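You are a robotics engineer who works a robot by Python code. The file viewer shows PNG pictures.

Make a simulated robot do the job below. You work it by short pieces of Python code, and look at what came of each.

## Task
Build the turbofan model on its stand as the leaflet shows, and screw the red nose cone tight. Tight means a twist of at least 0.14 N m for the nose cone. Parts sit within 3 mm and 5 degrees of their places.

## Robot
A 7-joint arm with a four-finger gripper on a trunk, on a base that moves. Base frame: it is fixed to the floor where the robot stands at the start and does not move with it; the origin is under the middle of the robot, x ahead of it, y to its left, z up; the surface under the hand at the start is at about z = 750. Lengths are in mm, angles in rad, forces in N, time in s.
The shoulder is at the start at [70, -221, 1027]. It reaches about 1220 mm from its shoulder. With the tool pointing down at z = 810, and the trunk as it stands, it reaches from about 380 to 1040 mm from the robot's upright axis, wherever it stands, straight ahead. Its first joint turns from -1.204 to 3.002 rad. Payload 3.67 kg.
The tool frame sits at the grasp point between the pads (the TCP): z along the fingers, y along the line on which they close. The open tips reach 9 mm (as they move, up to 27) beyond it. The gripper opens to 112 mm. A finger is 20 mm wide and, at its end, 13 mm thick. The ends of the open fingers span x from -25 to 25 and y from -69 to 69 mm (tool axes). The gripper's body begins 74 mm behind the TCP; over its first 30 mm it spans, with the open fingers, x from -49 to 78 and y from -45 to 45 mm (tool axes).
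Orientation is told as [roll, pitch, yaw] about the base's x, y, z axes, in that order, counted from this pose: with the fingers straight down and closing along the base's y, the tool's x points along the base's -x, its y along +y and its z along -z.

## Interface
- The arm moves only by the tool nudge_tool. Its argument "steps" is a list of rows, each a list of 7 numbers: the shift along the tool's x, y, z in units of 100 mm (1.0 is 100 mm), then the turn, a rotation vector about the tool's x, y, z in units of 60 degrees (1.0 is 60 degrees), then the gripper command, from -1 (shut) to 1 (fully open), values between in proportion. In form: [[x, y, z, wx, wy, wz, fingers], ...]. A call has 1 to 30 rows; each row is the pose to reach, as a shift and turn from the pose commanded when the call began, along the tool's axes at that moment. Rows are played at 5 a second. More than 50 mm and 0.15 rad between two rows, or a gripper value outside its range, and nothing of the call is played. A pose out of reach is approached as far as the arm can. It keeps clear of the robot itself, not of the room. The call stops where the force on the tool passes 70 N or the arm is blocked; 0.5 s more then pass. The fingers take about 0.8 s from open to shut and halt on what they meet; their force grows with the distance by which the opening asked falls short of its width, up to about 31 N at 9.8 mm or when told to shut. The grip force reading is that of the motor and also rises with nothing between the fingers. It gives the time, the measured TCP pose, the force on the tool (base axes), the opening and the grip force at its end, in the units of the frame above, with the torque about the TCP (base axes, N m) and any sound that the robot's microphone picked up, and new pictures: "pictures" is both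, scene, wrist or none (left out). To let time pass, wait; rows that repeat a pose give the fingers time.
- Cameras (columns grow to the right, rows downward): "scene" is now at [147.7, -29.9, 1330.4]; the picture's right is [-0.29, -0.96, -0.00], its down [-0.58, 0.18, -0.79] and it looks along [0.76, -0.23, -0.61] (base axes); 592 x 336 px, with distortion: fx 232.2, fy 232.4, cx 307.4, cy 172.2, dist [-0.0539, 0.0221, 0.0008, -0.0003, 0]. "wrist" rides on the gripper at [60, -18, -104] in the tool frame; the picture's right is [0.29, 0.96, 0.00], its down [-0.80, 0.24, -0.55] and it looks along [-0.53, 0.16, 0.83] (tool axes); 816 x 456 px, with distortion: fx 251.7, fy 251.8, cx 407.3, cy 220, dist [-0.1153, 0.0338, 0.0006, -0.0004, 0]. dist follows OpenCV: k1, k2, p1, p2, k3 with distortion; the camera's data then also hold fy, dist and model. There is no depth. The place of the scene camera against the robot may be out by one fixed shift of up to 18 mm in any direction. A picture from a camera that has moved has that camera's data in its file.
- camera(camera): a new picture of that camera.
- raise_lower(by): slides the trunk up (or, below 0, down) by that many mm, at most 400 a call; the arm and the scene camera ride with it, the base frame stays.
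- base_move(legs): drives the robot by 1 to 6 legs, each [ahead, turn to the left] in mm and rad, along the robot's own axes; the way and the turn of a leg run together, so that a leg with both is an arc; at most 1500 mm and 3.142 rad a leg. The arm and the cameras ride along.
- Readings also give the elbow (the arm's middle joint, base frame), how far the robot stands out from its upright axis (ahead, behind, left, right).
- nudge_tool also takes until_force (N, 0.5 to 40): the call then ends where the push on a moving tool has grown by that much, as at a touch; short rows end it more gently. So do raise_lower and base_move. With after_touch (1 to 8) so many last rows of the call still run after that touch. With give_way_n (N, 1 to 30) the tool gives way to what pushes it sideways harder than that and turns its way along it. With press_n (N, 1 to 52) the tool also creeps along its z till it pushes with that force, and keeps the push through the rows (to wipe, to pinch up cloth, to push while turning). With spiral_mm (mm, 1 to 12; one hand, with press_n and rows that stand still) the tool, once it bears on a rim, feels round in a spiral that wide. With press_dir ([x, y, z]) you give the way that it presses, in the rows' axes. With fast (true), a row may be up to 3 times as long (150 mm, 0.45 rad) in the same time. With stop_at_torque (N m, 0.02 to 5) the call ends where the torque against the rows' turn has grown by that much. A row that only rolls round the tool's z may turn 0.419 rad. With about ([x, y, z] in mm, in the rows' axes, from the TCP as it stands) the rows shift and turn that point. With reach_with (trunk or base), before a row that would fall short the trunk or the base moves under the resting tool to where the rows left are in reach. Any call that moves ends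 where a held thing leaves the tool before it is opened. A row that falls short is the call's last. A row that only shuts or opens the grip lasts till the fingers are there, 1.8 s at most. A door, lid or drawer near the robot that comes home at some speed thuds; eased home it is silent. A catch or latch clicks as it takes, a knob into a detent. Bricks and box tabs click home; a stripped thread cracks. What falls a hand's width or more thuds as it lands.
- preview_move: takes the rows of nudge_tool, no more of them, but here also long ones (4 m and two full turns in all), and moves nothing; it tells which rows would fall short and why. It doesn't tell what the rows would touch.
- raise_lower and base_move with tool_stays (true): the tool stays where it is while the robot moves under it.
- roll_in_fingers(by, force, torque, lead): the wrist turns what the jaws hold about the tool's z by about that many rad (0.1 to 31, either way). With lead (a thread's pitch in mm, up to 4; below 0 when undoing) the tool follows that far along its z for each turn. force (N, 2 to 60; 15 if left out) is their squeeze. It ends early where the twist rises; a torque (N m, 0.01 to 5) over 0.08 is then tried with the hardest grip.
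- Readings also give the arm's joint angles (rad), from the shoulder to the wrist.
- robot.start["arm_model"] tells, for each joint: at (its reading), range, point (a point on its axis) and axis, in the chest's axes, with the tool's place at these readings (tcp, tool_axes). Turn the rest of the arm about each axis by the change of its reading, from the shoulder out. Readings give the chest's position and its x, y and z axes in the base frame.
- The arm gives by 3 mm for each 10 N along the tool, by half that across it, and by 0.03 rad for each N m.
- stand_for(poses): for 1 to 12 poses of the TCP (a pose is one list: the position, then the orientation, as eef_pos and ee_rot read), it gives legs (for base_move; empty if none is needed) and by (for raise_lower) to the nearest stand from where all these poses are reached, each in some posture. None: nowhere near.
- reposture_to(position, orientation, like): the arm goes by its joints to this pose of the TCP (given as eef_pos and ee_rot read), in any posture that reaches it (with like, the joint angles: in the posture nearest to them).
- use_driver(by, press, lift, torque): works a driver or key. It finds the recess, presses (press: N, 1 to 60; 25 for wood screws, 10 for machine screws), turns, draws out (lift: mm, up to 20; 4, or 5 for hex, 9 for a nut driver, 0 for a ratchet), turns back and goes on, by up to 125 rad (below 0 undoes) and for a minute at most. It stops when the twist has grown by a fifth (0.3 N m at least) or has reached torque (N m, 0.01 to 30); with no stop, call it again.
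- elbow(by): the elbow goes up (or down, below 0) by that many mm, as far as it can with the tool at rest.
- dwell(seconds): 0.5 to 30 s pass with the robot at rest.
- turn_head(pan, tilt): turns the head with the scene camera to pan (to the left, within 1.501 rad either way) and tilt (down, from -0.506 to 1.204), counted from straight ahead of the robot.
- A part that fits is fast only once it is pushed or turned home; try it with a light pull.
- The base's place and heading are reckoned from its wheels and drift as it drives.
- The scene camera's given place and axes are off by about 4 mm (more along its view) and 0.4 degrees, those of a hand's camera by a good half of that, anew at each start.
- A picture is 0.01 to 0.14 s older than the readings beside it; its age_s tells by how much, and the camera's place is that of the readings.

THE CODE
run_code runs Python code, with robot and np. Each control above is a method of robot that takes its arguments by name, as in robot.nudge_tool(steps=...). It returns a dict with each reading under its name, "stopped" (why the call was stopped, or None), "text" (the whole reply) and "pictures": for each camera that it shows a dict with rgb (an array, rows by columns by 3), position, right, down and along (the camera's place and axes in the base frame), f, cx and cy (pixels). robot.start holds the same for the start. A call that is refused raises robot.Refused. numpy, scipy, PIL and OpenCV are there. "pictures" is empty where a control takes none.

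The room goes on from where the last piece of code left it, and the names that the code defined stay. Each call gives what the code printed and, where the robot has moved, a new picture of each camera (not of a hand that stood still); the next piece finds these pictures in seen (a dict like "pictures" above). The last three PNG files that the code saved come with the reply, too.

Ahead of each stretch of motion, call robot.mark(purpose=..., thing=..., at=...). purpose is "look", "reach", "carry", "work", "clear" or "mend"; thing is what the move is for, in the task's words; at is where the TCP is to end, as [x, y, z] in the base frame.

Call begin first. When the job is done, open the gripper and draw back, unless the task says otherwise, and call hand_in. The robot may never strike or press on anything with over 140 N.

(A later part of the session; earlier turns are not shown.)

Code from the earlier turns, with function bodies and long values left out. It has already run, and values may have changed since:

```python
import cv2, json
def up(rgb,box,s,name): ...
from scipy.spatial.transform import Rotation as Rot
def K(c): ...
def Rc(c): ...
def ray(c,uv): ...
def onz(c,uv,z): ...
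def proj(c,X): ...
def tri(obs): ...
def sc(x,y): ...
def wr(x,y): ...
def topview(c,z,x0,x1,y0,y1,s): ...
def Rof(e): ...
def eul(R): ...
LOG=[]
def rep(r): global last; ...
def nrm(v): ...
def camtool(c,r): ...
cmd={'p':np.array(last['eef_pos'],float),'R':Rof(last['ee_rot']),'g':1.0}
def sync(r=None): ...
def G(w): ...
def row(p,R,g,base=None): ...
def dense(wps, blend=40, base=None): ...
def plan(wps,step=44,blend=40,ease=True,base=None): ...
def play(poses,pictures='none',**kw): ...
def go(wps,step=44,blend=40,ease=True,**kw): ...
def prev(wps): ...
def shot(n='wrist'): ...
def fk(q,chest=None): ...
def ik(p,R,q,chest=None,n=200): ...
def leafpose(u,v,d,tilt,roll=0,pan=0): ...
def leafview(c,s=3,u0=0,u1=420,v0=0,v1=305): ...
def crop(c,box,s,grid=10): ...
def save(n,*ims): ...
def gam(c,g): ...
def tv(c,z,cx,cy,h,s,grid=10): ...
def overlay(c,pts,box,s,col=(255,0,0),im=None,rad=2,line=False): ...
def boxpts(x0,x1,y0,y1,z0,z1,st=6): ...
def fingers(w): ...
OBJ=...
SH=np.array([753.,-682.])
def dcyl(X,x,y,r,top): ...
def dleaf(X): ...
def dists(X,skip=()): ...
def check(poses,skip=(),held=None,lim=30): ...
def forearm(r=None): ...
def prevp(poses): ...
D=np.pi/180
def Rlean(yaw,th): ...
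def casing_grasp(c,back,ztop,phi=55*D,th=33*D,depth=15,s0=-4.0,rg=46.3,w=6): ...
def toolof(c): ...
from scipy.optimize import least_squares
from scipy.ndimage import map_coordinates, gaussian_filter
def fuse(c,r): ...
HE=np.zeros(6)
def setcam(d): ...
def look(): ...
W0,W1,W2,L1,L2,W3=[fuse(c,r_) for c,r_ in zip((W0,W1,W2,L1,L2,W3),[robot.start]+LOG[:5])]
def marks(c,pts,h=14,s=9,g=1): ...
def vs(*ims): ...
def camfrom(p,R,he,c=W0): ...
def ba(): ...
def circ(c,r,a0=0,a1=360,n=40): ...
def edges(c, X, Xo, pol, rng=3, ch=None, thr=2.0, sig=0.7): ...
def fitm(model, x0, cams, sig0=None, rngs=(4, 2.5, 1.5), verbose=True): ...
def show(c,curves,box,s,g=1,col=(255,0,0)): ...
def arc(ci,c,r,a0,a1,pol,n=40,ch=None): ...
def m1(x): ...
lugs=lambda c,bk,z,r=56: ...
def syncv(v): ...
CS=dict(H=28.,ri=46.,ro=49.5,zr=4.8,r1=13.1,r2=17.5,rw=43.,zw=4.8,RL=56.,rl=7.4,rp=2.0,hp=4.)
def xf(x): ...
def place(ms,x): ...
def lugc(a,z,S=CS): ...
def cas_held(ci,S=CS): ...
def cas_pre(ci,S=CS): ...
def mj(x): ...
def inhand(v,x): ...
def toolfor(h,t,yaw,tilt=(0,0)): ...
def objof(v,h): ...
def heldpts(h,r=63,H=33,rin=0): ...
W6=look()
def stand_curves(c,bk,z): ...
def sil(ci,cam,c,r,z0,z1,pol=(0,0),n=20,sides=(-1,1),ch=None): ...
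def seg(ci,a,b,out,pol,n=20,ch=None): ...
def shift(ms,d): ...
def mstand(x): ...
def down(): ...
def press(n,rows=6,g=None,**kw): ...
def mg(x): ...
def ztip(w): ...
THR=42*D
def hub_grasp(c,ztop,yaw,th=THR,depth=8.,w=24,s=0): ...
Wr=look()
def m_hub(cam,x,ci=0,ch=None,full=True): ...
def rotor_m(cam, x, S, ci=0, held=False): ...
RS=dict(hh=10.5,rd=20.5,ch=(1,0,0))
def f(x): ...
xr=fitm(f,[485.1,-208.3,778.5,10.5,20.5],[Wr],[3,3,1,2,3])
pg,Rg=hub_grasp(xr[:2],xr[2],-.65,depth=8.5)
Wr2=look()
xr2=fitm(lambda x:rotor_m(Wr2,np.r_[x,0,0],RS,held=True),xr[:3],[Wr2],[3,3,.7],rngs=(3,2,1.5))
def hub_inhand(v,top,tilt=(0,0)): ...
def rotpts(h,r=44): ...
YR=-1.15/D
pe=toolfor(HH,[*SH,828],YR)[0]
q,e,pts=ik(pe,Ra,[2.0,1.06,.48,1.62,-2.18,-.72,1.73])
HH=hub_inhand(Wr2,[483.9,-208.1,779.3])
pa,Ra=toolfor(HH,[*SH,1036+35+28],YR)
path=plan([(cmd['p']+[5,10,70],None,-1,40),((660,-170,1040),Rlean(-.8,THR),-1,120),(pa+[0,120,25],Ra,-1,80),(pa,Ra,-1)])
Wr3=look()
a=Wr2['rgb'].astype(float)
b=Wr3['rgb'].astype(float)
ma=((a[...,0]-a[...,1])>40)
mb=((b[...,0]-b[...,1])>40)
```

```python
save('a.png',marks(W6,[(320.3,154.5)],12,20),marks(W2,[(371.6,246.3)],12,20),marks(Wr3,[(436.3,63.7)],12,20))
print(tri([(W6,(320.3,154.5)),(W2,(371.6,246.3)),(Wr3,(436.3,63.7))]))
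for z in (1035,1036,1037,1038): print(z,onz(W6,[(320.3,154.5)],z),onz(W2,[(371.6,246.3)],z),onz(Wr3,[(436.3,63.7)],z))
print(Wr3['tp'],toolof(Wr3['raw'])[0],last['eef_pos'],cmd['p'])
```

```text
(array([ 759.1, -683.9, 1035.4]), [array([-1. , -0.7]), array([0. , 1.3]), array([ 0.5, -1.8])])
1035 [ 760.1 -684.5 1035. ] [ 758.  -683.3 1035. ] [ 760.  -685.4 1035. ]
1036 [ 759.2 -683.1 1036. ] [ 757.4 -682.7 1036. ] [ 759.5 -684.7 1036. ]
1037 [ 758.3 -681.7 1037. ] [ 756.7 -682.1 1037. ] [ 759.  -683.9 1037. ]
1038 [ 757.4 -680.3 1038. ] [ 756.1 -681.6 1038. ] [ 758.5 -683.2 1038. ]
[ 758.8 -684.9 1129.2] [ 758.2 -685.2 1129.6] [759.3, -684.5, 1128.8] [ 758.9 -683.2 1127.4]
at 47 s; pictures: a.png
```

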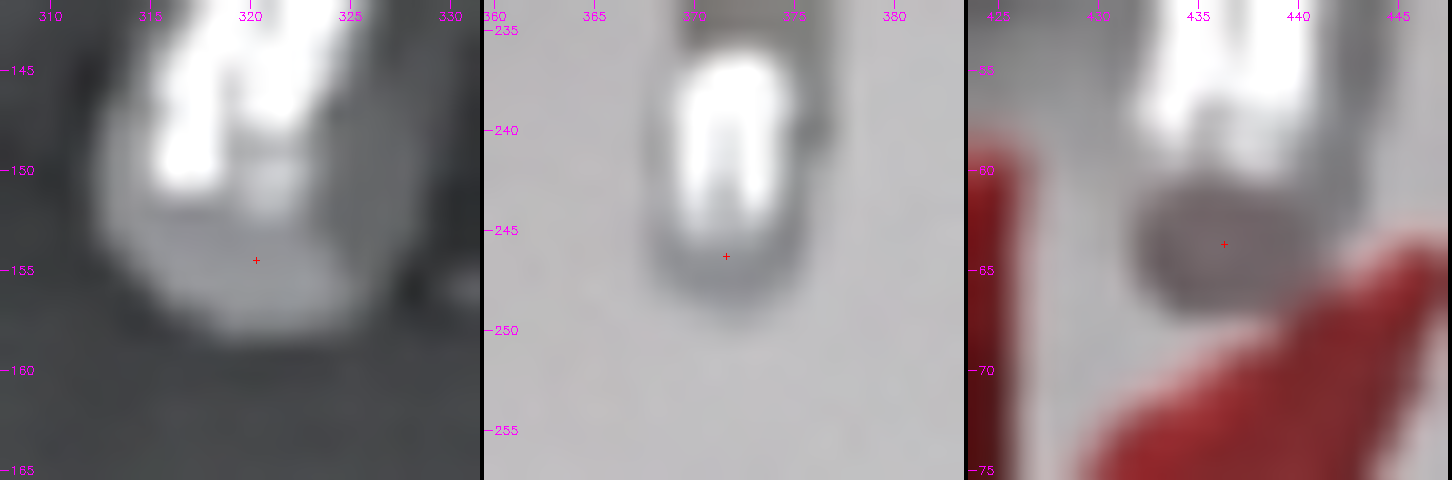

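```python
TIPZ=1037.
def vline(p0,R,z0,z1,st,g=-1):
    n=int(np.ceil(abs(z1-z0)/st)); return [(np.array(p0)+[0,0,z-z0],R,g) for z in np.linspace(z0,z1,n+1)[1:]]
def short(r): 
    pass
_rep=rep
def rep(r):
    global last
    last=r; LOG.append(r)
    print('t',r['time'],'pos',r['eef_pos'],'F',r['ft_force'],'mF',r.get('mean force'),'T',r['ft_torque'],'w',r['grip_width'],'gf',r['finger_force'],'q7',r['joint angles'][6],'elbz',r['elbow'][2],'STOP '+r['stopped'][:110] if r['stopped'] else '')
    std={'stopped','text','time','eef_pos','ee_rot','ft_force','ft_torque','grip_width','finger_force','joint angles','elbow','trunk travel left (down, up)','robot x, y, heading','stands out','chest position','chest axes','head pan, tilt','pictures','mean force',"joints allow a turn about the tool's z of"}
    ex={k:v for k,v in r.items() if k not in std and not k.startswith('stopped')}
    if ex: print('   ',ex)
def play(poses,pictures='none',**kw):
    r=None
    chunks=[poses[i:i+30] for i in range(0,len(poses),30)]
    for j,ch in enumerate(chunks):
        k=dict(kw)
        r=robot.nudge_tool(steps=[row(*q) for q in ch],**k); rep(r)
        cmd['g']=ch[-1][2]
        if r['stopped'] or 'press_n' in kw or 'give_way_n' in kw: sync(r)
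        else: cmd['p'],cmd['R']=np.array(ch[-1][0]),ch[-1][1]
        if r['stopped']: break
    return r
syncv(Wr3)
pt,Rt=toolfor(HH,[759.0,-683.9,TIPZ+28],YR)
robot.mark(purpose='carry',thing='red rotor',at=toolfor(HH,[*SH,827.6],YR)[0].tolist())
r=play([(pt+[0,0,20],Rt,-1),(pt+[0,0,7],Rt,-1)]+vline(pt+[0,0,7],Rt,7,-8,2.5)+vline(pt+[0,0,-8],Rt,-8,-38,5),until_force=3.5)
Wr4=look();print(objof(Wr4,HH))
save('a.png',crop(gam(Wr4,.8),(320,0,520,220),6))
```

```text
t 49.3 pos [758.3, -683.2, 1093.3] F [-0.6, 0.2, 0.2] mF None T [0.02, 0.0, 0.01] w 23.9 gf 30.3 q7 1.759 elbz 1395.5 STOP stopped in row 7: the force on the tool changed by as much as was asked; the commanded pose now lies on the ro
[ 757.3 -682.5 1065.3  -66.    -0.1   -0.1]
at 49 s; pictures: scene, wrist, a.png
```

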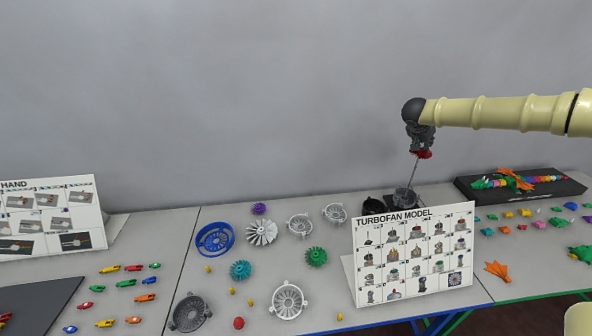

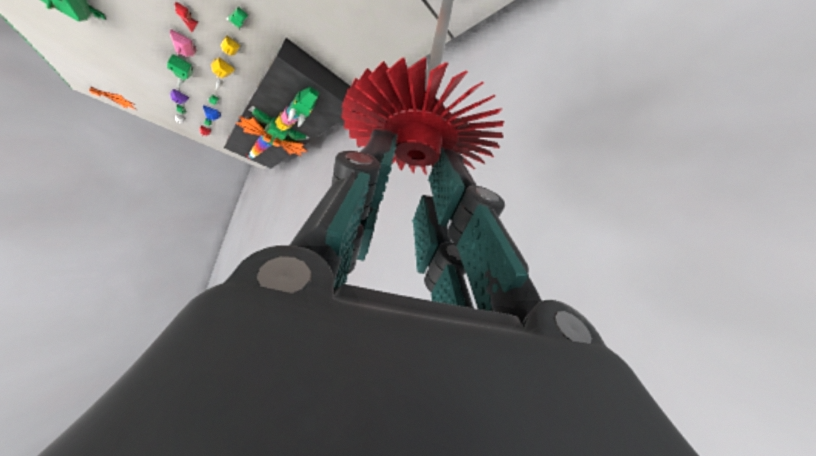

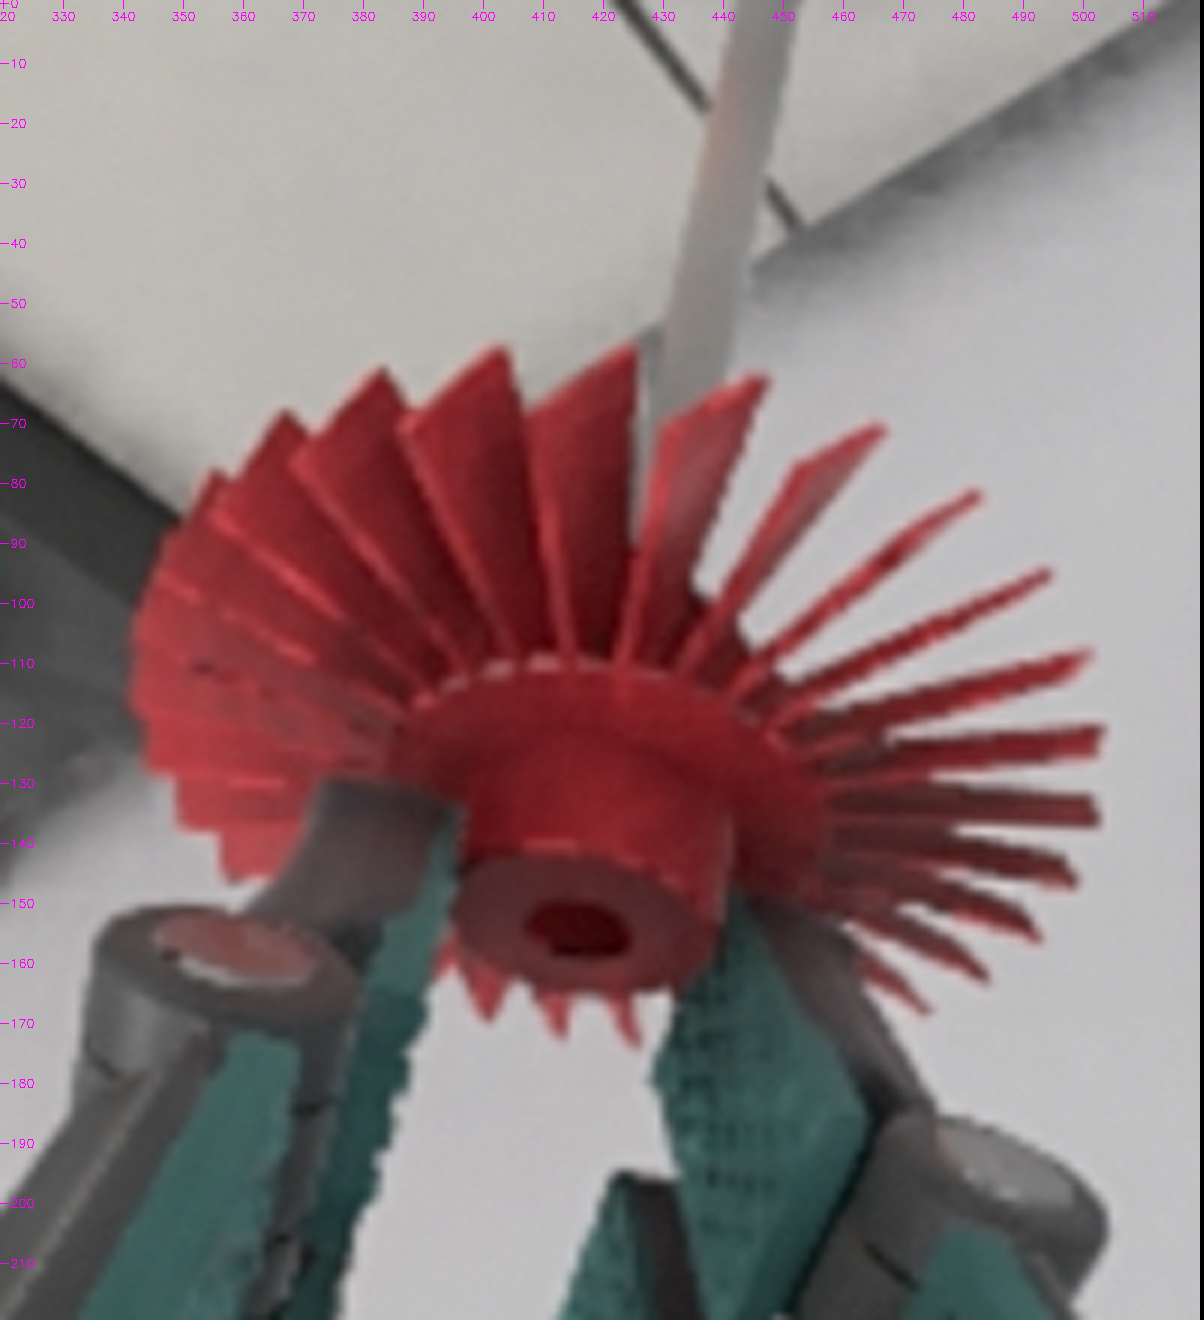

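```python
def chroma(c,kind):
    im=c['rgb'].astype(np.float32)+8; s=im.sum(2)
    v={'red':im[...,0]/s,'green':im[...,1]/s,'teal':1-im[...,0]/s*1.5,'purple':1-im[...,1]/s*1.5}[kind]
    return v
def track(ref,href,cur,kind,zpl=-15,rmin=24,rmax=46,h0=None,plot=None):
    # pose change of a held rotor from its outline; returns new in-hand pose
    A=gaussian_filter(chroma(ref,kind),.7);Bm=gaussian_filter(chroma(cur,kind),.7)
    base=np.median(A); thr=base+.06
    cs,_=cv2.findContours((A>thr).astype(np.uint8),cv2.RETR_LIST,cv2.CHAIN_APPROX_NONE); uv=np.vstack([k[:,0] for k in cs if len(k)>60]).astype(float)
    ct=camfrom(np.zeros(3),np.eye(3),HE); d=ray(ct,uv)@href[0]; o=href[0].T@(ct['position']-href[1])
    X=o+d*((zpl-o[2])/d[:,2])[:,None]; rr=np.hypot(X[:,0],X[:,1])
    gray=gaussian_filter(ref['rgb'].mean(2),1); mx=cv2.dilate(gray,np.ones((5,5)))
    k=(rr>rmin)&(rr<rmax+12)&(mx[uv[:,1].astype(int),uv[:,0].astype(int)]>95); X=X[k];uv=uv[k]
    def N(I,c_): # coverage image from brightness-robust chroma
        return np.clip((I-np.median(I))/.14,0,1)
    An=gaussian_filter(N(A,ref),.8);Bn=gaussian_filter(N(Bm,cur),.8)
    offs=np.array([(0,0),(1.2,0),(-1.2,0),(0,1.2),(0,-1.2)])
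    samp=lambda I,u:np.concatenate([map_coordinates(I,[u[:,1]+b,u[:,0]+a],order=1) for a,b in offs])
    t0=samp(An,uv); piv=np.array([0,0,-4.])
    def pose(x):
        dR=Rot.from_rotvec(x[3:6]*D).as_matrix(); return href[0]@dR, href[1]+href[0]@(piv-dR@piv+x[:3])
    x=np.zeros(7)
    for sg in (2.5,1.2,0):
        Bs=gaussian_filter(Bn,sg) if sg else Bn; ts=samp(gaussian_filter(An,sg) if sg else An,uv)
        def res(x):
            R,t=pose(x); return np.r_[(samp(Bs,proj(ct,X@R.T+t))-ts-x[6])/.3,x[:3]/[.3,.2,.5],x[3:6]/[2,5,5]]
        x=least_squares(res,x,loss='soft_l1',diff_step=None,x_scale=[1,1,1,1,1,1,.1]).x
    print('track shift',x[:3].round(2).tolist(),'rot deg',x[3:6].round(2).tolist(),'n',len(X))
    return pose(x)
H3=track(Wr2,HH,Wr3,'red');H4=track(Wr2,HH,Wr4,'red')
o=objof(Wr4,H4);print(o, 'bottom',Wr4['tp']+Wr4['tR']@(H4[1]+H4[0]@[0,0,-28]))
def shaft_lat(v,z0,z1,c0=None,pol=(0,0),r=3.95):
    c0=SH if c0 is None else np.array(c0); d=nrm(c0-v['position'][:2]); t=np.array([-d[1],d[0]])
    x=fitm(lambda x:sil(0,v,c0+t*x[0],x[1],z0,z1,pol),[0,r],[v],[3,.3],verbose=False)
    print('shaft lateral',round(x[0],2),'r',round(x[1],2),'->',c0+t*x[0],'view dir',d.round(2).tolist()); return c0+t*x[0],d
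shaft_lat(Wr4,975,1005,pol=(1,1));shaft_lat(Wr3,985,1020,pol=(1,1));
```

```text
track shift [-0.09, -0.23, 0.16] rot deg [-0.18, 0.09, 0.01] n 410
track shift [-0.07, -0.28, 0.12] rot deg [-0.33, -1.47, 0.22] n 410
[ 757.  -682.5 1065.4  -65.8   -1.6   -0.4] bottom [ 757.2 -683.2 1037.4]
shaft lateral -0.87 r 3.57 -> [ 757.6 -683.4] view dir [0.54, -0.84]
shaft lateral -0.1 r 3.62 -> [ 758.2 -683. ] view dir [0.55, -0.84]
at 49 s; pictures: none, as the robot has not moved
```

```python
HH0=HH; HH=H4; syncv(Wr4)
tgt=np.array([757.2,-683.2])+1.3*np.array([.54,-.84])+.23*np.array([.84,.54])
pt,Rt=toolfor(HH,[*tgt,1037.4+28],YR)
robot.mark(purpose='mend',thing='red rotor',at=(pt-[0,0,30]).tolist())
r=play([(pt+[0,0,2],Rt,-1),(pt+[0,0,2],Rt,-1)]+vline(pt+[0,0,2],Rt,2,-8,2)+vline(pt+[0,0,-8],Rt,-8,-38,5),until_force=3.5)
Wr5=look();H5=track(Wr2,HH0,Wr5,'red');print(objof(Wr5,H5),'bottom',Wr5['tp']+Wr5['tR']@(H5[1]+H5[0]@[0,0,-28]))
save('a.png',crop(gam(Wr5,.8),(320,0,520,220),6))
```

```text
t 50.8 pos [762.0, -685.2, 1093.5] F [-0.4, -1.3, 0.3] mF None T [-0.05, 0.05, -0.01] w 23.9 gf 30.7 q7 1.731 elbz 1396.1 STOP stopped in row 5: the force on the tool changed by as much as was asked; the commanded pose now lies on the ro
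track shift [-0.01, -0.23, 0.1] rot deg [-0.45, -1.48, 0.19] n 410
[ 760.1 -684.1 1065.5  -65.8    0.1    0.5] bottom [ 759.8 -684.  1037.5]
at 51 s; pictures: scene, wrist, a.png
```

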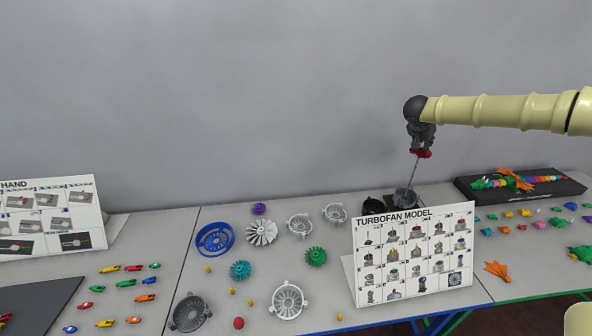

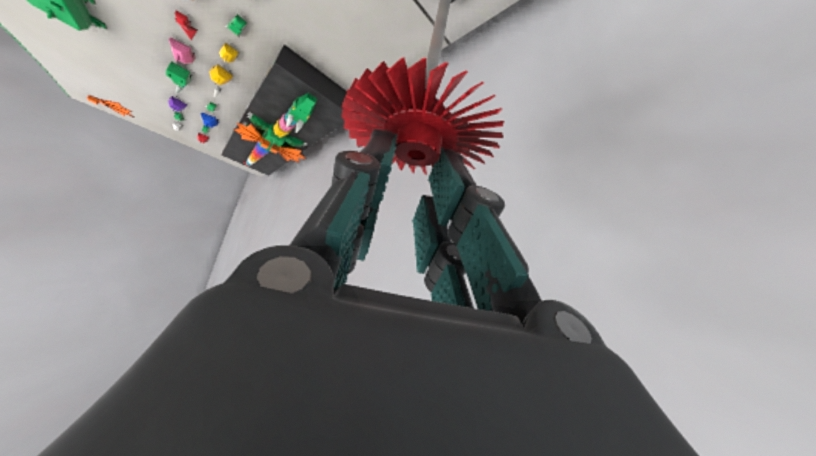

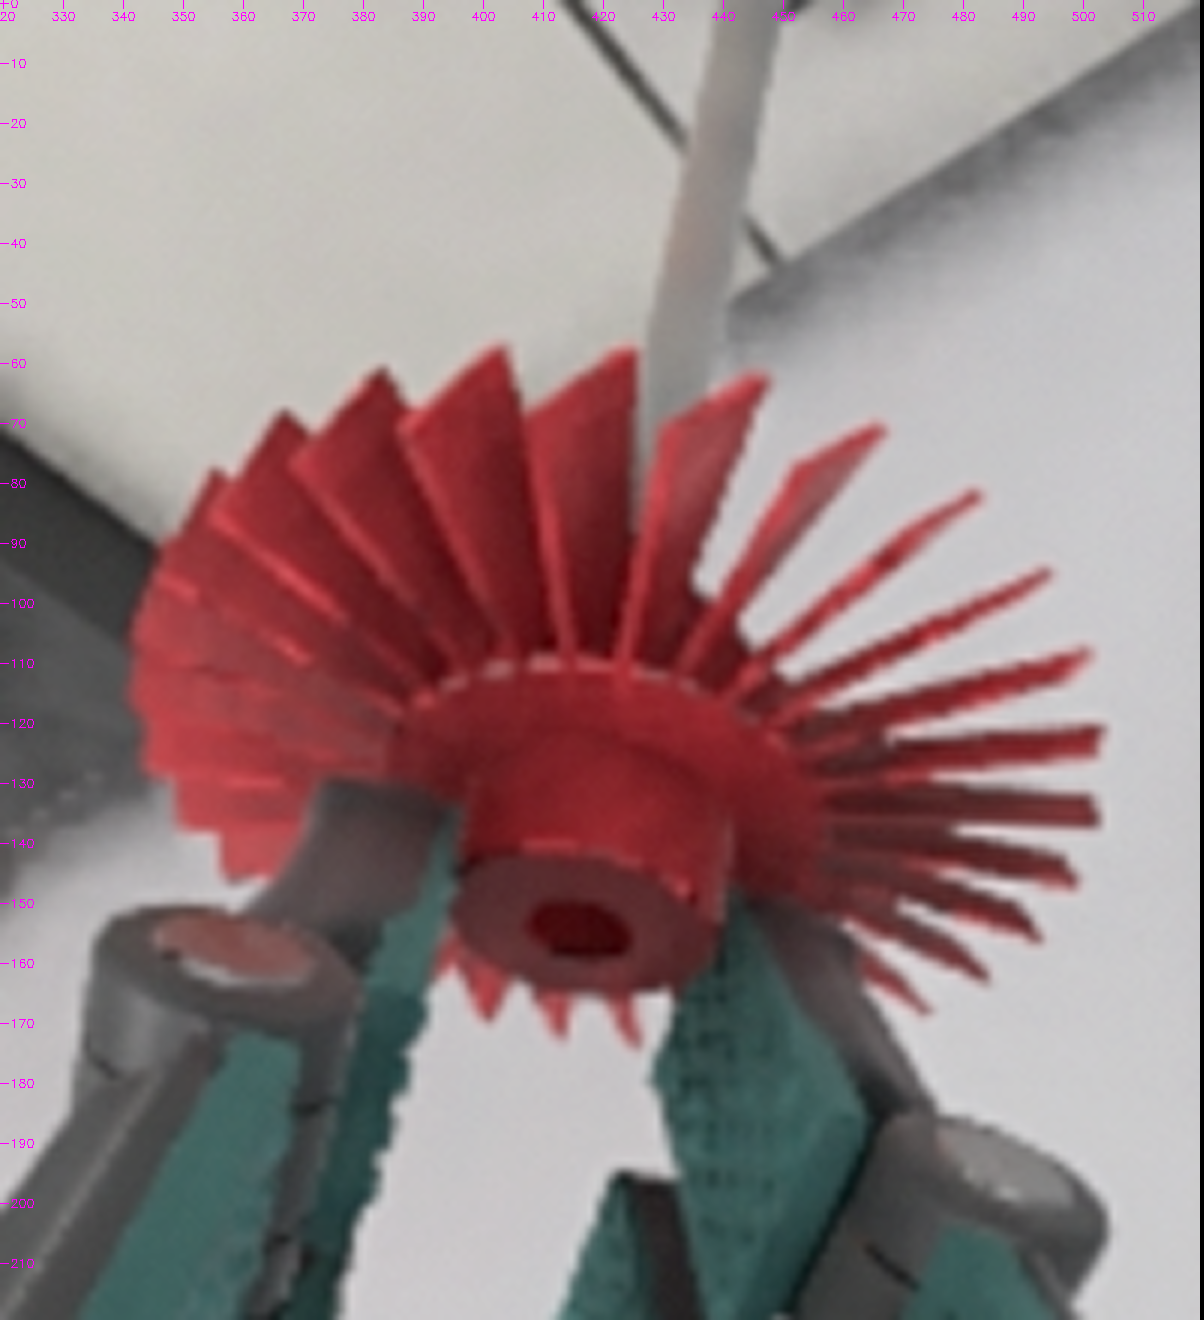

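```python
def bottom(v,h,L=28): return v['tp']+v['tR']@(h[1]+h[0]@[0,0,-L])
for v,h in((Wr4,H4),(Wr5,H5)):
    c,d=shaft_lat(v,975,1005,pol=(1,1)); print('  shaft minus bore lateral',(c-bottom(v,h)[:2])@[-d[1],d[0]])
def sfm(views,mask,zg=760,zs=15):
    g=[cv2.cvtColor(v['rgb'],cv2.COLOR_RGB2GRAY) for v in views]
    p0=cv2.goodFeaturesToTrack(g[0],300,.02,5,mask=mask)[:,0]; X0=onz(views[0],p0,zg); obs=[p0];ok=np.ones(len(p0),bool)
    for v,gi in zip(views[1:],g[1:]):
        # warp view 0 by the plane, then track
        H_,W_=gi.shape; uu,vv=np.meshgrid(np.arange(W_),np.arange(H_)); d=ray(v,np.c_[uu.ravel(),vv.ravel()]); t=np.clip((zg-v['position'][2])/np.minimum(d[:,2],-.05),0,3000)
        m=proj(views[0],v['position']+d*t[:,None]).astype(np.float32); gw=cv2.remap(g[0],m[:,0].reshape(H_,W_),m[:,1].reshape(H_,W_),cv2.INTER_CUBIC)
        a=proj(v,X0).astype(np.float32)
        b,st,_=cv2.calcOpticalFlowPyrLK(gw,gi,a,None,winSize=(11,11),maxLevel=1); a2,_,_=cv2.calcOpticalFlowPyrLK(gi,gw,b,None,winSize=(11,11),maxLevel=1)
        ok&=(st[:,0]>0)&(np.linalg.norm(a2-a,axis=1)<.25)&(b[:,1]>6); obs.append(b)
    obs=[o[ok] for o in obs];d0=ray(views[0],obs[0]);n=ok.sum();m=len(views)-1
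    def cams(x): return [views[0]]+[camfrom(v['tp']+x[6*i:6*i+3],Rot.from_rotvec(x[6*i+3:6*i+6]/1000).as_matrix()@v['tR'],HE) for i,v in enumerate(views[1:])]
    def res(x):
        X=views[0]['position']+d0*((x[6*m:]-views[0]['position'][2])/d0[:,2])[:,None]
        return np.concatenate([((proj(c,X)-o)/.15).ravel() for c,o in zip(cams(x)[1:],obs[1:])]+[x[:6*m]/np.tile([1.3,1.3,1.,2,2,2],m),(x[6*m:]-zg)/zs])
    s=least_squares(res,np.r_[np.zeros(6*m),np.full(n,zg)],loss='soft_l1',max_nfev=40)
    sd=np.sqrt(np.diag(np.linalg.inv(s.jac.T@s.jac)))[:6*m]
    print('n',n,'med',np.median(abs(s.fun))*.15);print(s.x[:6*m].reshape(-1,6));print(sd.reshape(-1,6))
    return s.x[:6*m].reshape(-1,6)
mk=np.zeros((456,816),np.uint8);mk[8:150,20:335]=255;mk[130:,300:]=0
dx=sfm([Wr3,Wr4,Wr5],mk)
for v,h,d in((Wr4,H4,dx[0]),(Wr5,H5,dx[1])):
    b=bottom(v,h)+d[:3];print('bore bottom in view-3 frame',b,'tip from view 3 at that height',onz(Wr3,[(436.3,63.7)],b[2]))
```

```text
shaft lateral -0.87 r 3.57 -> [ 757.6 -683.4] view dir [0.54, -0.84]
  shaft minus bore lateral 0.2281610042273472
shaft lateral -0.4 r 3.46 -> [ 758.  -683.1] view dir [0.53, -0.85]
  shaft minus bore lateral -1.0947746310432012
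n 101 med 0.1668280831510174
[[ 4.4 -0.5 -5.6 -1.6 11.3  0.3]
 [ 3.5 -0.4 -2.6  1.5  9.2 -0.2]]
[[0.6 0.5 0.9 1.3 1.5 0.3]
 [0.5 0.4 0.8 1.1 1.3 0.4]]
bore bottom in view-3 frame [ 761.6 -683.8 1031.8] tip from view 3 at that height [ 761.5 -687.8 1031.8]
bore bottom in view-3 frame [ 763.3 -684.4 1034.9] tip from view 3 at that height [ 760.  -685.5 1034.9]
at 51 s; pictures: none, as the robot has not moved
```

```python
robot.mark(purpose='work',thing='red rotor',at=(cmd['p']-[0,0,30]).tolist())
r=press(4,rows=3,spiral_mm=3); print(r['text'])
Wr6=look();H6=track(Wr2,HH0,Wr6,'red');print(objof(Wr6,H6),'bottom',bottom(Wr6,H6))
save('a.png',crop(gam(Wr6,.8),(320,0,520,260),5))
```

```text
t 63.1 pos [760.2, -684.4, 1038.0] F [-3.1, -1.1, 0.7] mF [-2.09, -0.5, 0.47] T [-0.06, 0.11, 0.0] w 23.9 gf 31.0 q7 1.806 elbz 1386.8 
time: 63.1
eef_pos: [760.2, -684.4, 1038.0]
ee_rot: [0.002, -0.704, -1.153]
ft_force: [-3.1, -1.1, 0.7]
mean force: [-2.09, -0.5, 0.47]
ft_torque: [-0.06, 0.11, 0.0]
grip_width: 23.9
finger_force: 31.0
joint angles: [2.306, 1.114, 0.504, 1.702, -2.054, -1.23, 1.806]
elbow: [274.8, -679.8, 1386.8]
joints allow a turn about the tool's z of: [1.222, -4.887]
trunk travel left (down, up): [-695.0, 145.0]
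robot x, y, heading: [-0.3, -0.3, 0.002]
stands out: [797.0, 280.0, 300.0, 772.0]
chest position: [1.0, -1.2, 1246.9]
chest axes: [[1.0, 0.0, 0.0], [0.0, 1.0, 0.0008], [0.0, -0.0008, 1.0]]
head pan, tilt: [-0.293, 0.653]
track shift [-0.03, -0.09, 0.18] rot deg [-0.8, -1.7, 0.13] n 410
[ 758.8 -683.7 1009.9  -65.9   -0.3    0.6] bottom [ 758.5 -683.8  981.9]
at 63 s; pictures: scene, wrist, a.png
```

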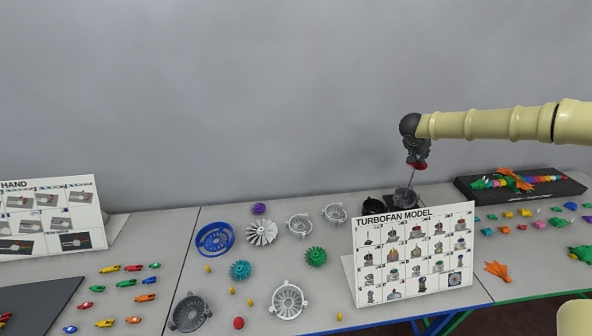

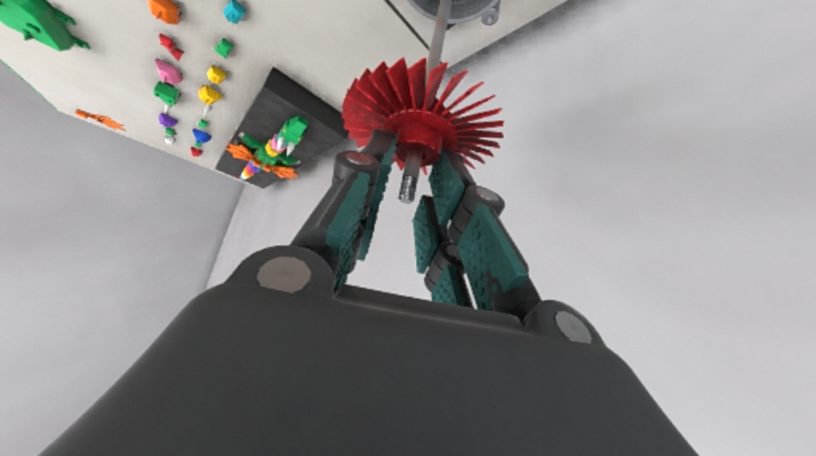

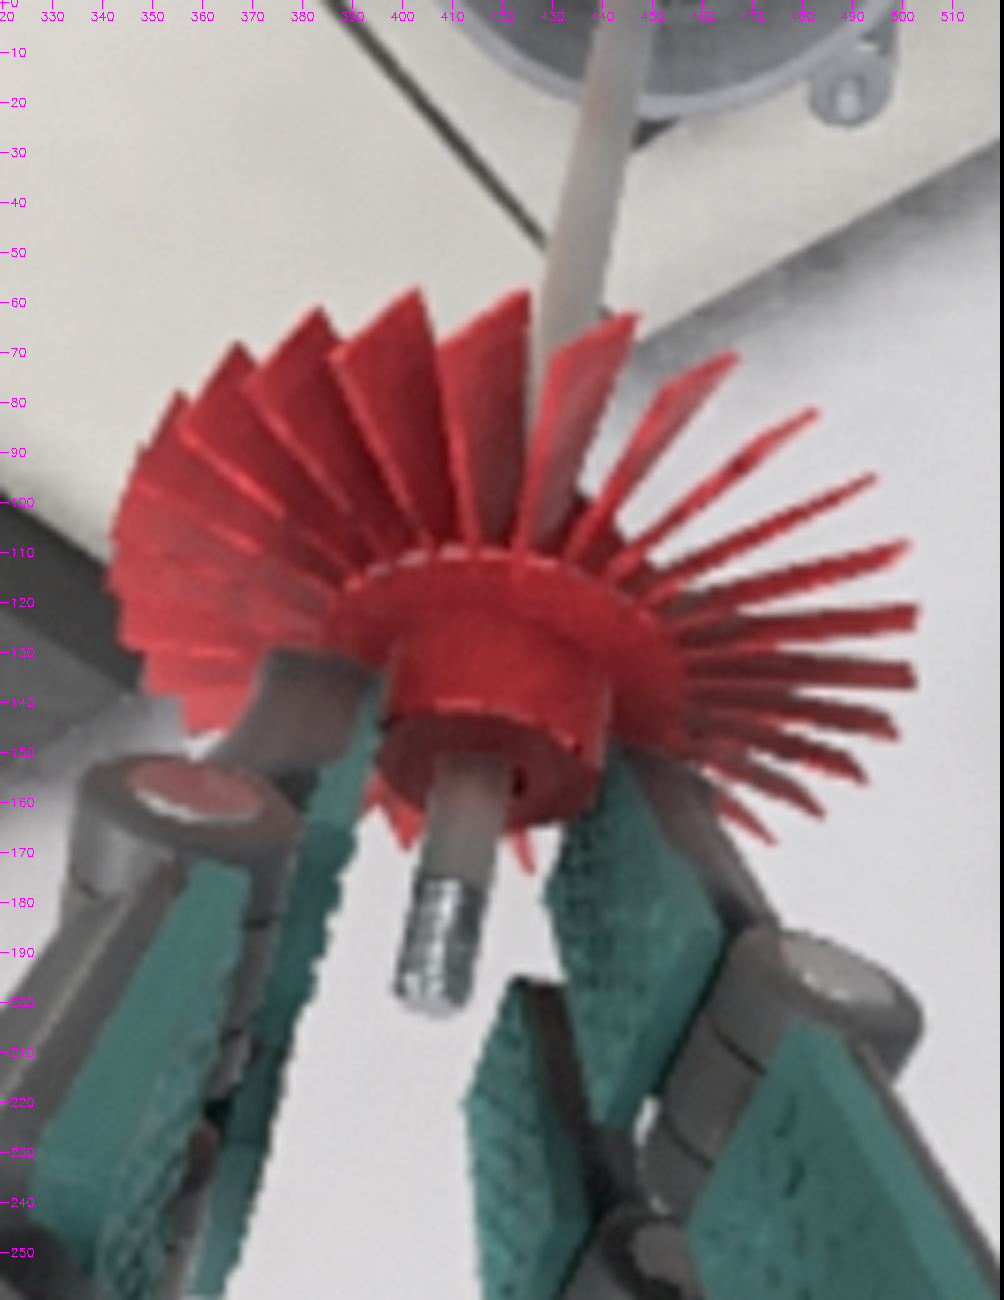

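```python
HH=H6; syncv(Wr6)
p0=cmd['p']+[-.8,-.1,0];R=cmd['R']
robot.mark(purpose='carry',thing='red rotor',at=(p0+[0,0,-182]).tolist())
r=play(plan([(p0+[0,0,-8],R,-1,3),(p0+[0,0,-166],R,-1)],step=14))
print(forearm())
Wr7=look();print(objof(Wr7,HH))
save('a.png',crop(gam(Wr7,.8),(300,0,540,260),5))
```

```text
t 66.2 pos [759.5, -685.2, 872.5] F [-0.5, -0.8, 3.9] mF None T [-0.01, 0.04, -0.03] w 23.9 gf 31.1 q7 2.037 elbz 1338.0 
(82, 89)
[ 758.6 -683.3  845.6  -65.9   -0.3    0.5]
at 66 s; pictures: scene, wrist, a.png
```

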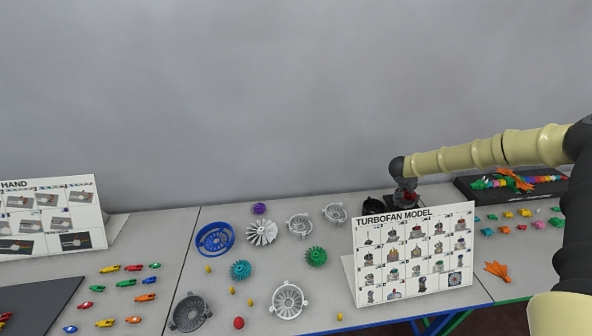

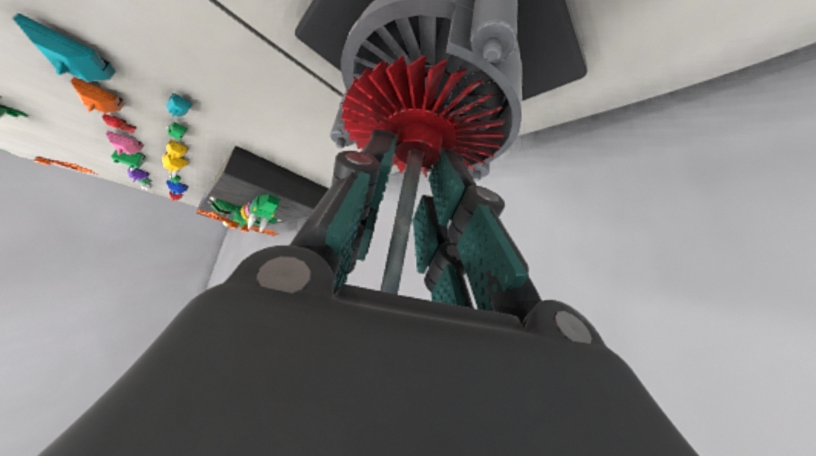

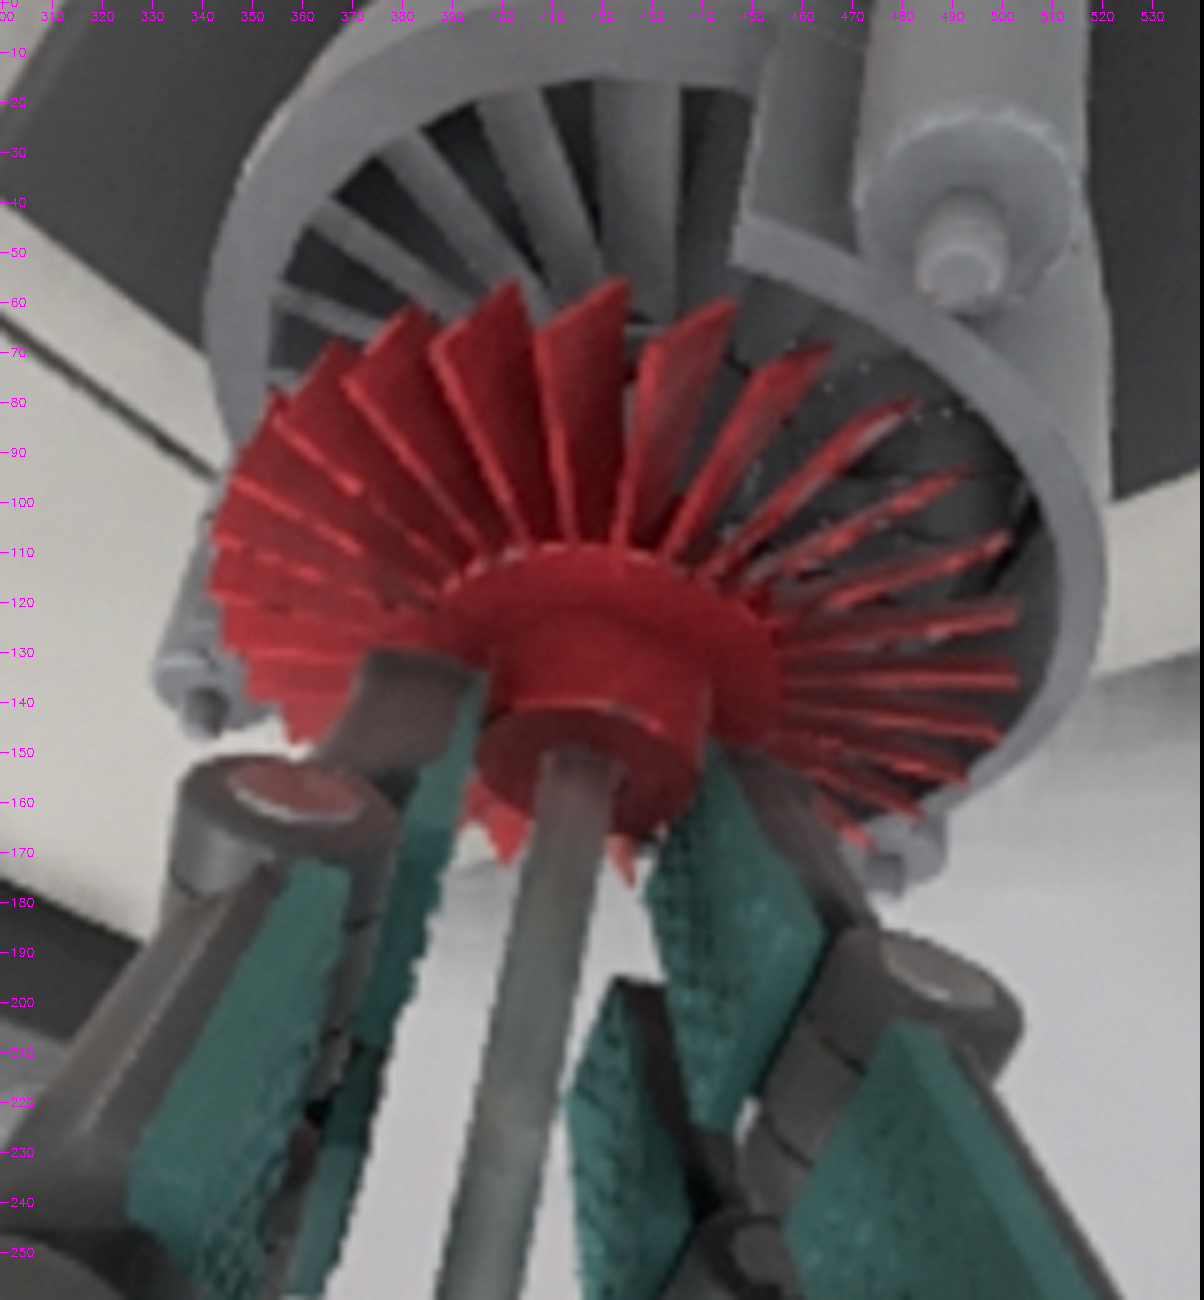

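```python
def cas_gen(ci,S,rim_in=(),rim_out=(),win=None,lug=(),peg=(),ring=None):
    H=S['H'];o=[arc(ci,(0,0,H),S['ri'],a,b,p,max(6,int((b-a)/3))) for a,b,p in rim_in]+[arc(ci,(0,0,H),S['ro'],a,b,p,max(6,int((b-a)/3))) for a,b,p in rim_out]
    if win: o+=[arc(ci,(0,0,S['zw']),S['rw'],*win,1,25),arc(ci,(0,0,S['zw']),S['ro'],*win,0,25)]
    o+=[arc(ci,lugc(l,H,S),S['rl'],a,b,0,16) for l,a,b in lug]+[arc(ci,lugc(l,H+S['hp'],S),S['rp'],0,360,0,14) for l in peg]
    return o
M=lambda x:place(cas_gen(0,CS,[(15,115,1)],[(15,55,1)],(135,200),[(110,30,200),(-110,-190,-60),(0,-30,70)],[110]),x)
xc=fitm(M,[758.4,-683,799.6,-7.8,0,0],[Wr7],[3,3,3,2,.2,.2],rngs=(5,3,2,1.5))
def track(ref,href,cur,kind,zpl=-15,rmin=24,rmax=46,span=.14,bright=95):
    A=gaussian_filter(chroma(ref,kind),.7);Bm=gaussian_filter(chroma(cur,kind),.7)
    base=np.median(A); thr=base+span*.43
    cs,_=cv2.findContours((A>thr).astype(np.uint8),cv2.RETR_LIST,cv2.CHAIN_APPROX_NONE); uv=np.vstack([k[:,0] for k in cs if len(k)>60]).astype(float)
    ct=camfrom(np.zeros(3),np.eye(3),HE); d=ray(ct,uv)@href[0]; o=href[0].T@(ct['position']-href[1])
    X=o+d*((zpl-o[2])/d[:,2])[:,None]; rr=np.hypot(X[:,0],X[:,1])
    gray=gaussian_filter(ref['rgb'].mean(2),1); mx=cv2.dilate(gray,np.ones((5,5)))
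    k=(rr>rmin)&(rr<rmax+12)&(mx[uv[:,1].astype(int),uv[:,0].astype(int)]>bright); X=X[k];uv=uv[k]
    N=lambda I:np.clip((I-np.median(I))/span,0,1)
    An=gaussian_filter(N(A),.8);Bn=gaussian_filter(N(Bm),.8)
    offs=np.array([(0,0),(1.2,0),(-1.2,0),(0,1.2),(0,-1.2)])
    samp=lambda I,u:np.concatenate([map_coordinates(I,[u[:,1]+b,u[:,0]+a],order=1) for a,b in offs])
    piv=np.array([0,0,-4.])
    def pose(x):
        dR=Rot.from_rotvec(x[3:6]*D).as_matrix(); return href[0]@dR, href[1]+href[0]@(piv-dR@piv+x[:3])
    x=np.zeros(7)
    for sg in (2.5,1.2,0):
        Bs=gaussian_filter(Bn,sg) if sg else Bn; ts=samp(gaussian_filter(An,sg) if sg else An,uv)
        def res(x):
            R,t=pose(x); return np.r_[(samp(Bs,proj(ct,X@R.T+t))-ts-x[6])/.3,x[:3]/[.3,.2,.5],x[3:6]/[2,5,5]]
        x=least_squares(res,x,loss='soft_l1',x_scale=[1,1,1,1,1,1,.1]).x
    print('track shift',x[:3].round(2).tolist(),'rot deg',x[3:6].round(2).tolist(),'n',len(X))
    return pose(x)
H7=track(Wr2,HH0,Wr7,'red');print(objof(Wr7,H7))
t=onz(Wr2,[(403,58.5),(426,59),(449,63.5),(468,72.5)],779.3-20);print(np.hypot(*(t[:,:2]-[483.9,-208.1]).T))
t=onz(Wr2,[(386,73),(408,71),(430,73.5),(341.5,106),(503.5,138),(413,171)],779.3-12);print(np.hypot(*(t[:,:2]-[483.9,-208.1]).T))
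save('a.png',show(Wr7,[m[1] for m in M(xc)],(300,0,540,260),5,.8))
```

```text
fit [757.68, -682.37, 800.32, -6.86, -0.17, 0.22] sd [0.05, 0.07, 0.08, 0.07, 0.07, 0.09] med res 0.22 n [33, 13, 24, 14, 13, 16, 16, 14]
track shift [0.01, -0.0, 0.09] rot deg [0.19, -3.5, 0.98] n 410
[ 758.6 -683.2  845.5  -65.    -1.6   -1.2]
[40.5 40.6 41.1 41. ]
[41.3 41.4 41.4 42.1 42.7 44.3]
at 66 s; pictures: a.png
```

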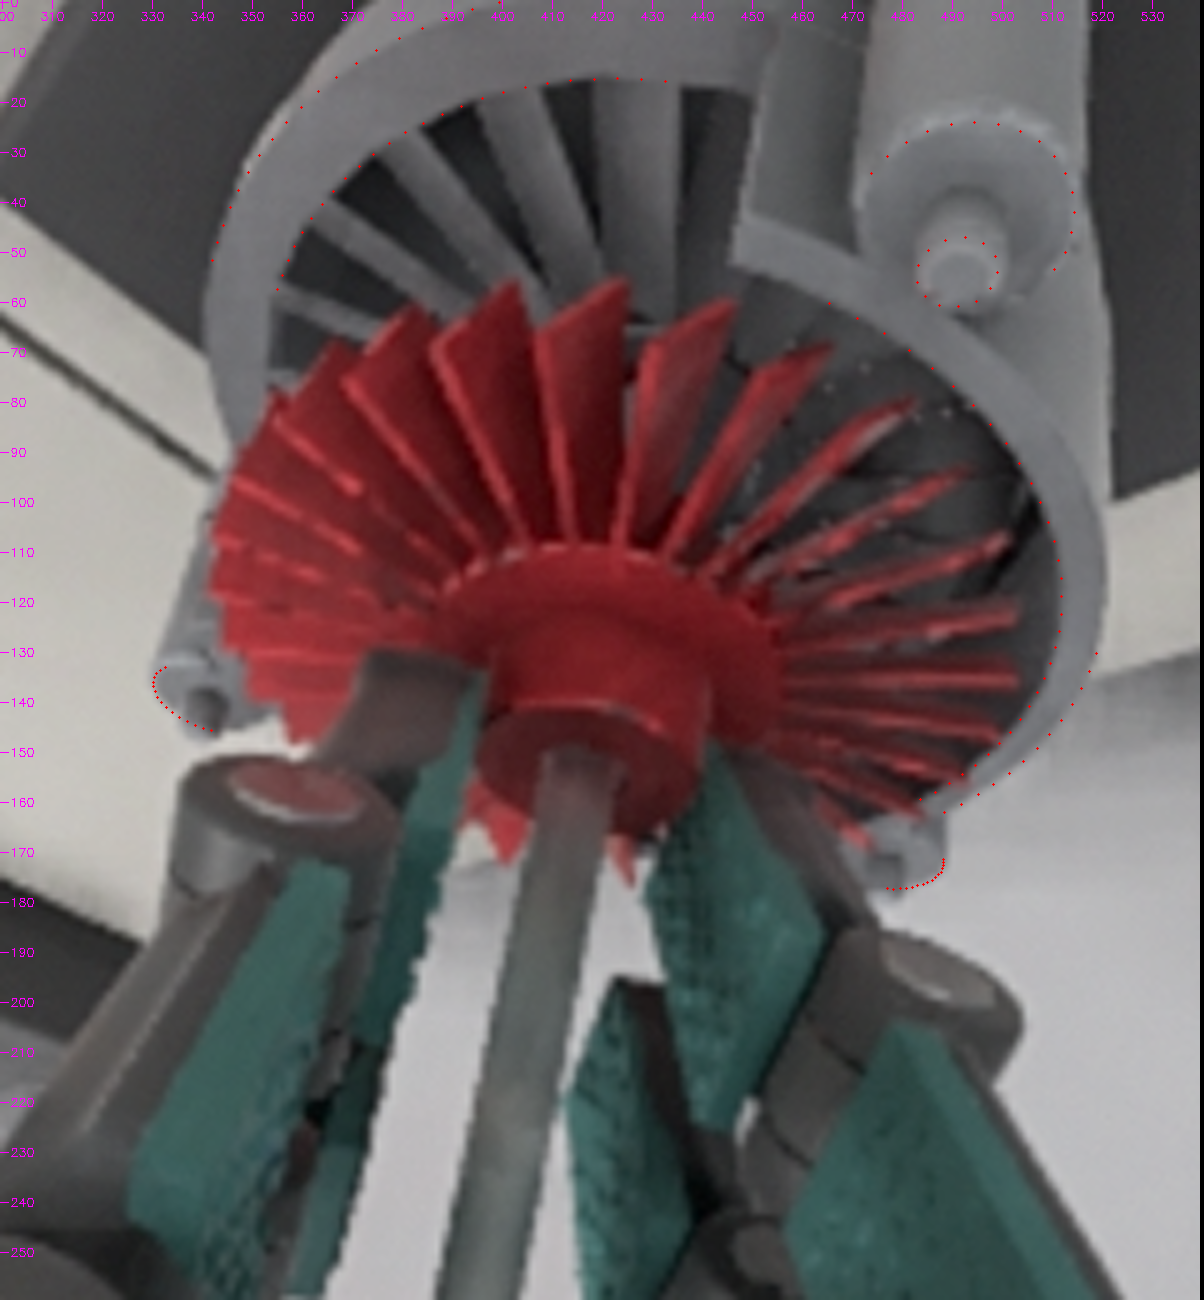

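```python
syncv(Wr7); p0=cmd['p'].copy();R=cmd['R']
g=G(20)
r=play([(p0+[0,0,1.5],R,g)]*2+vline(p0,R,0,-26,3,g),until_force=5)
Wr8=look();H8=track(Wr2,HH0,Wr8,'red');print(objof(Wr8,H8))
xc=fitm(M,[758.4,-683,799.6,-7.8,0,0],[Wr8],[3,3,3,2,.2,.2],rngs=(5,3,2,1.5))
save('a.png',crop(gam(Wr8,.8),(300,0,540,260),5))
```

```text
t 67.7 pos [760.8, -685.1, 869.6] F [-0.1, -0.2, -0.8] mF None T [-0.01, 0.02, 0.01] w 23.5 gf 10.2 q7 2.042 elbz 1335.9 STOP stopped in row 5: the force on the tool changed by as much as was asked; the commanded pose now lies on the ro
track shift [0.93, -0.07, 0.54] rot deg [-0.02, -0.1, 3.58] n 410
[ 759.3 -684.7  842.2  -62.4    1.4    0.4]
fit [758.32, -683.96, 797.79, -6.62, 2.14, -2.0] sd [0.06, 0.07, 0.08, 0.08, 0.08, 0.09] med res 0.21 n [33, 13, 24, 21, 14, 15, 16, 14]
at 68 s; pictures: scene, wrist, a.png
```

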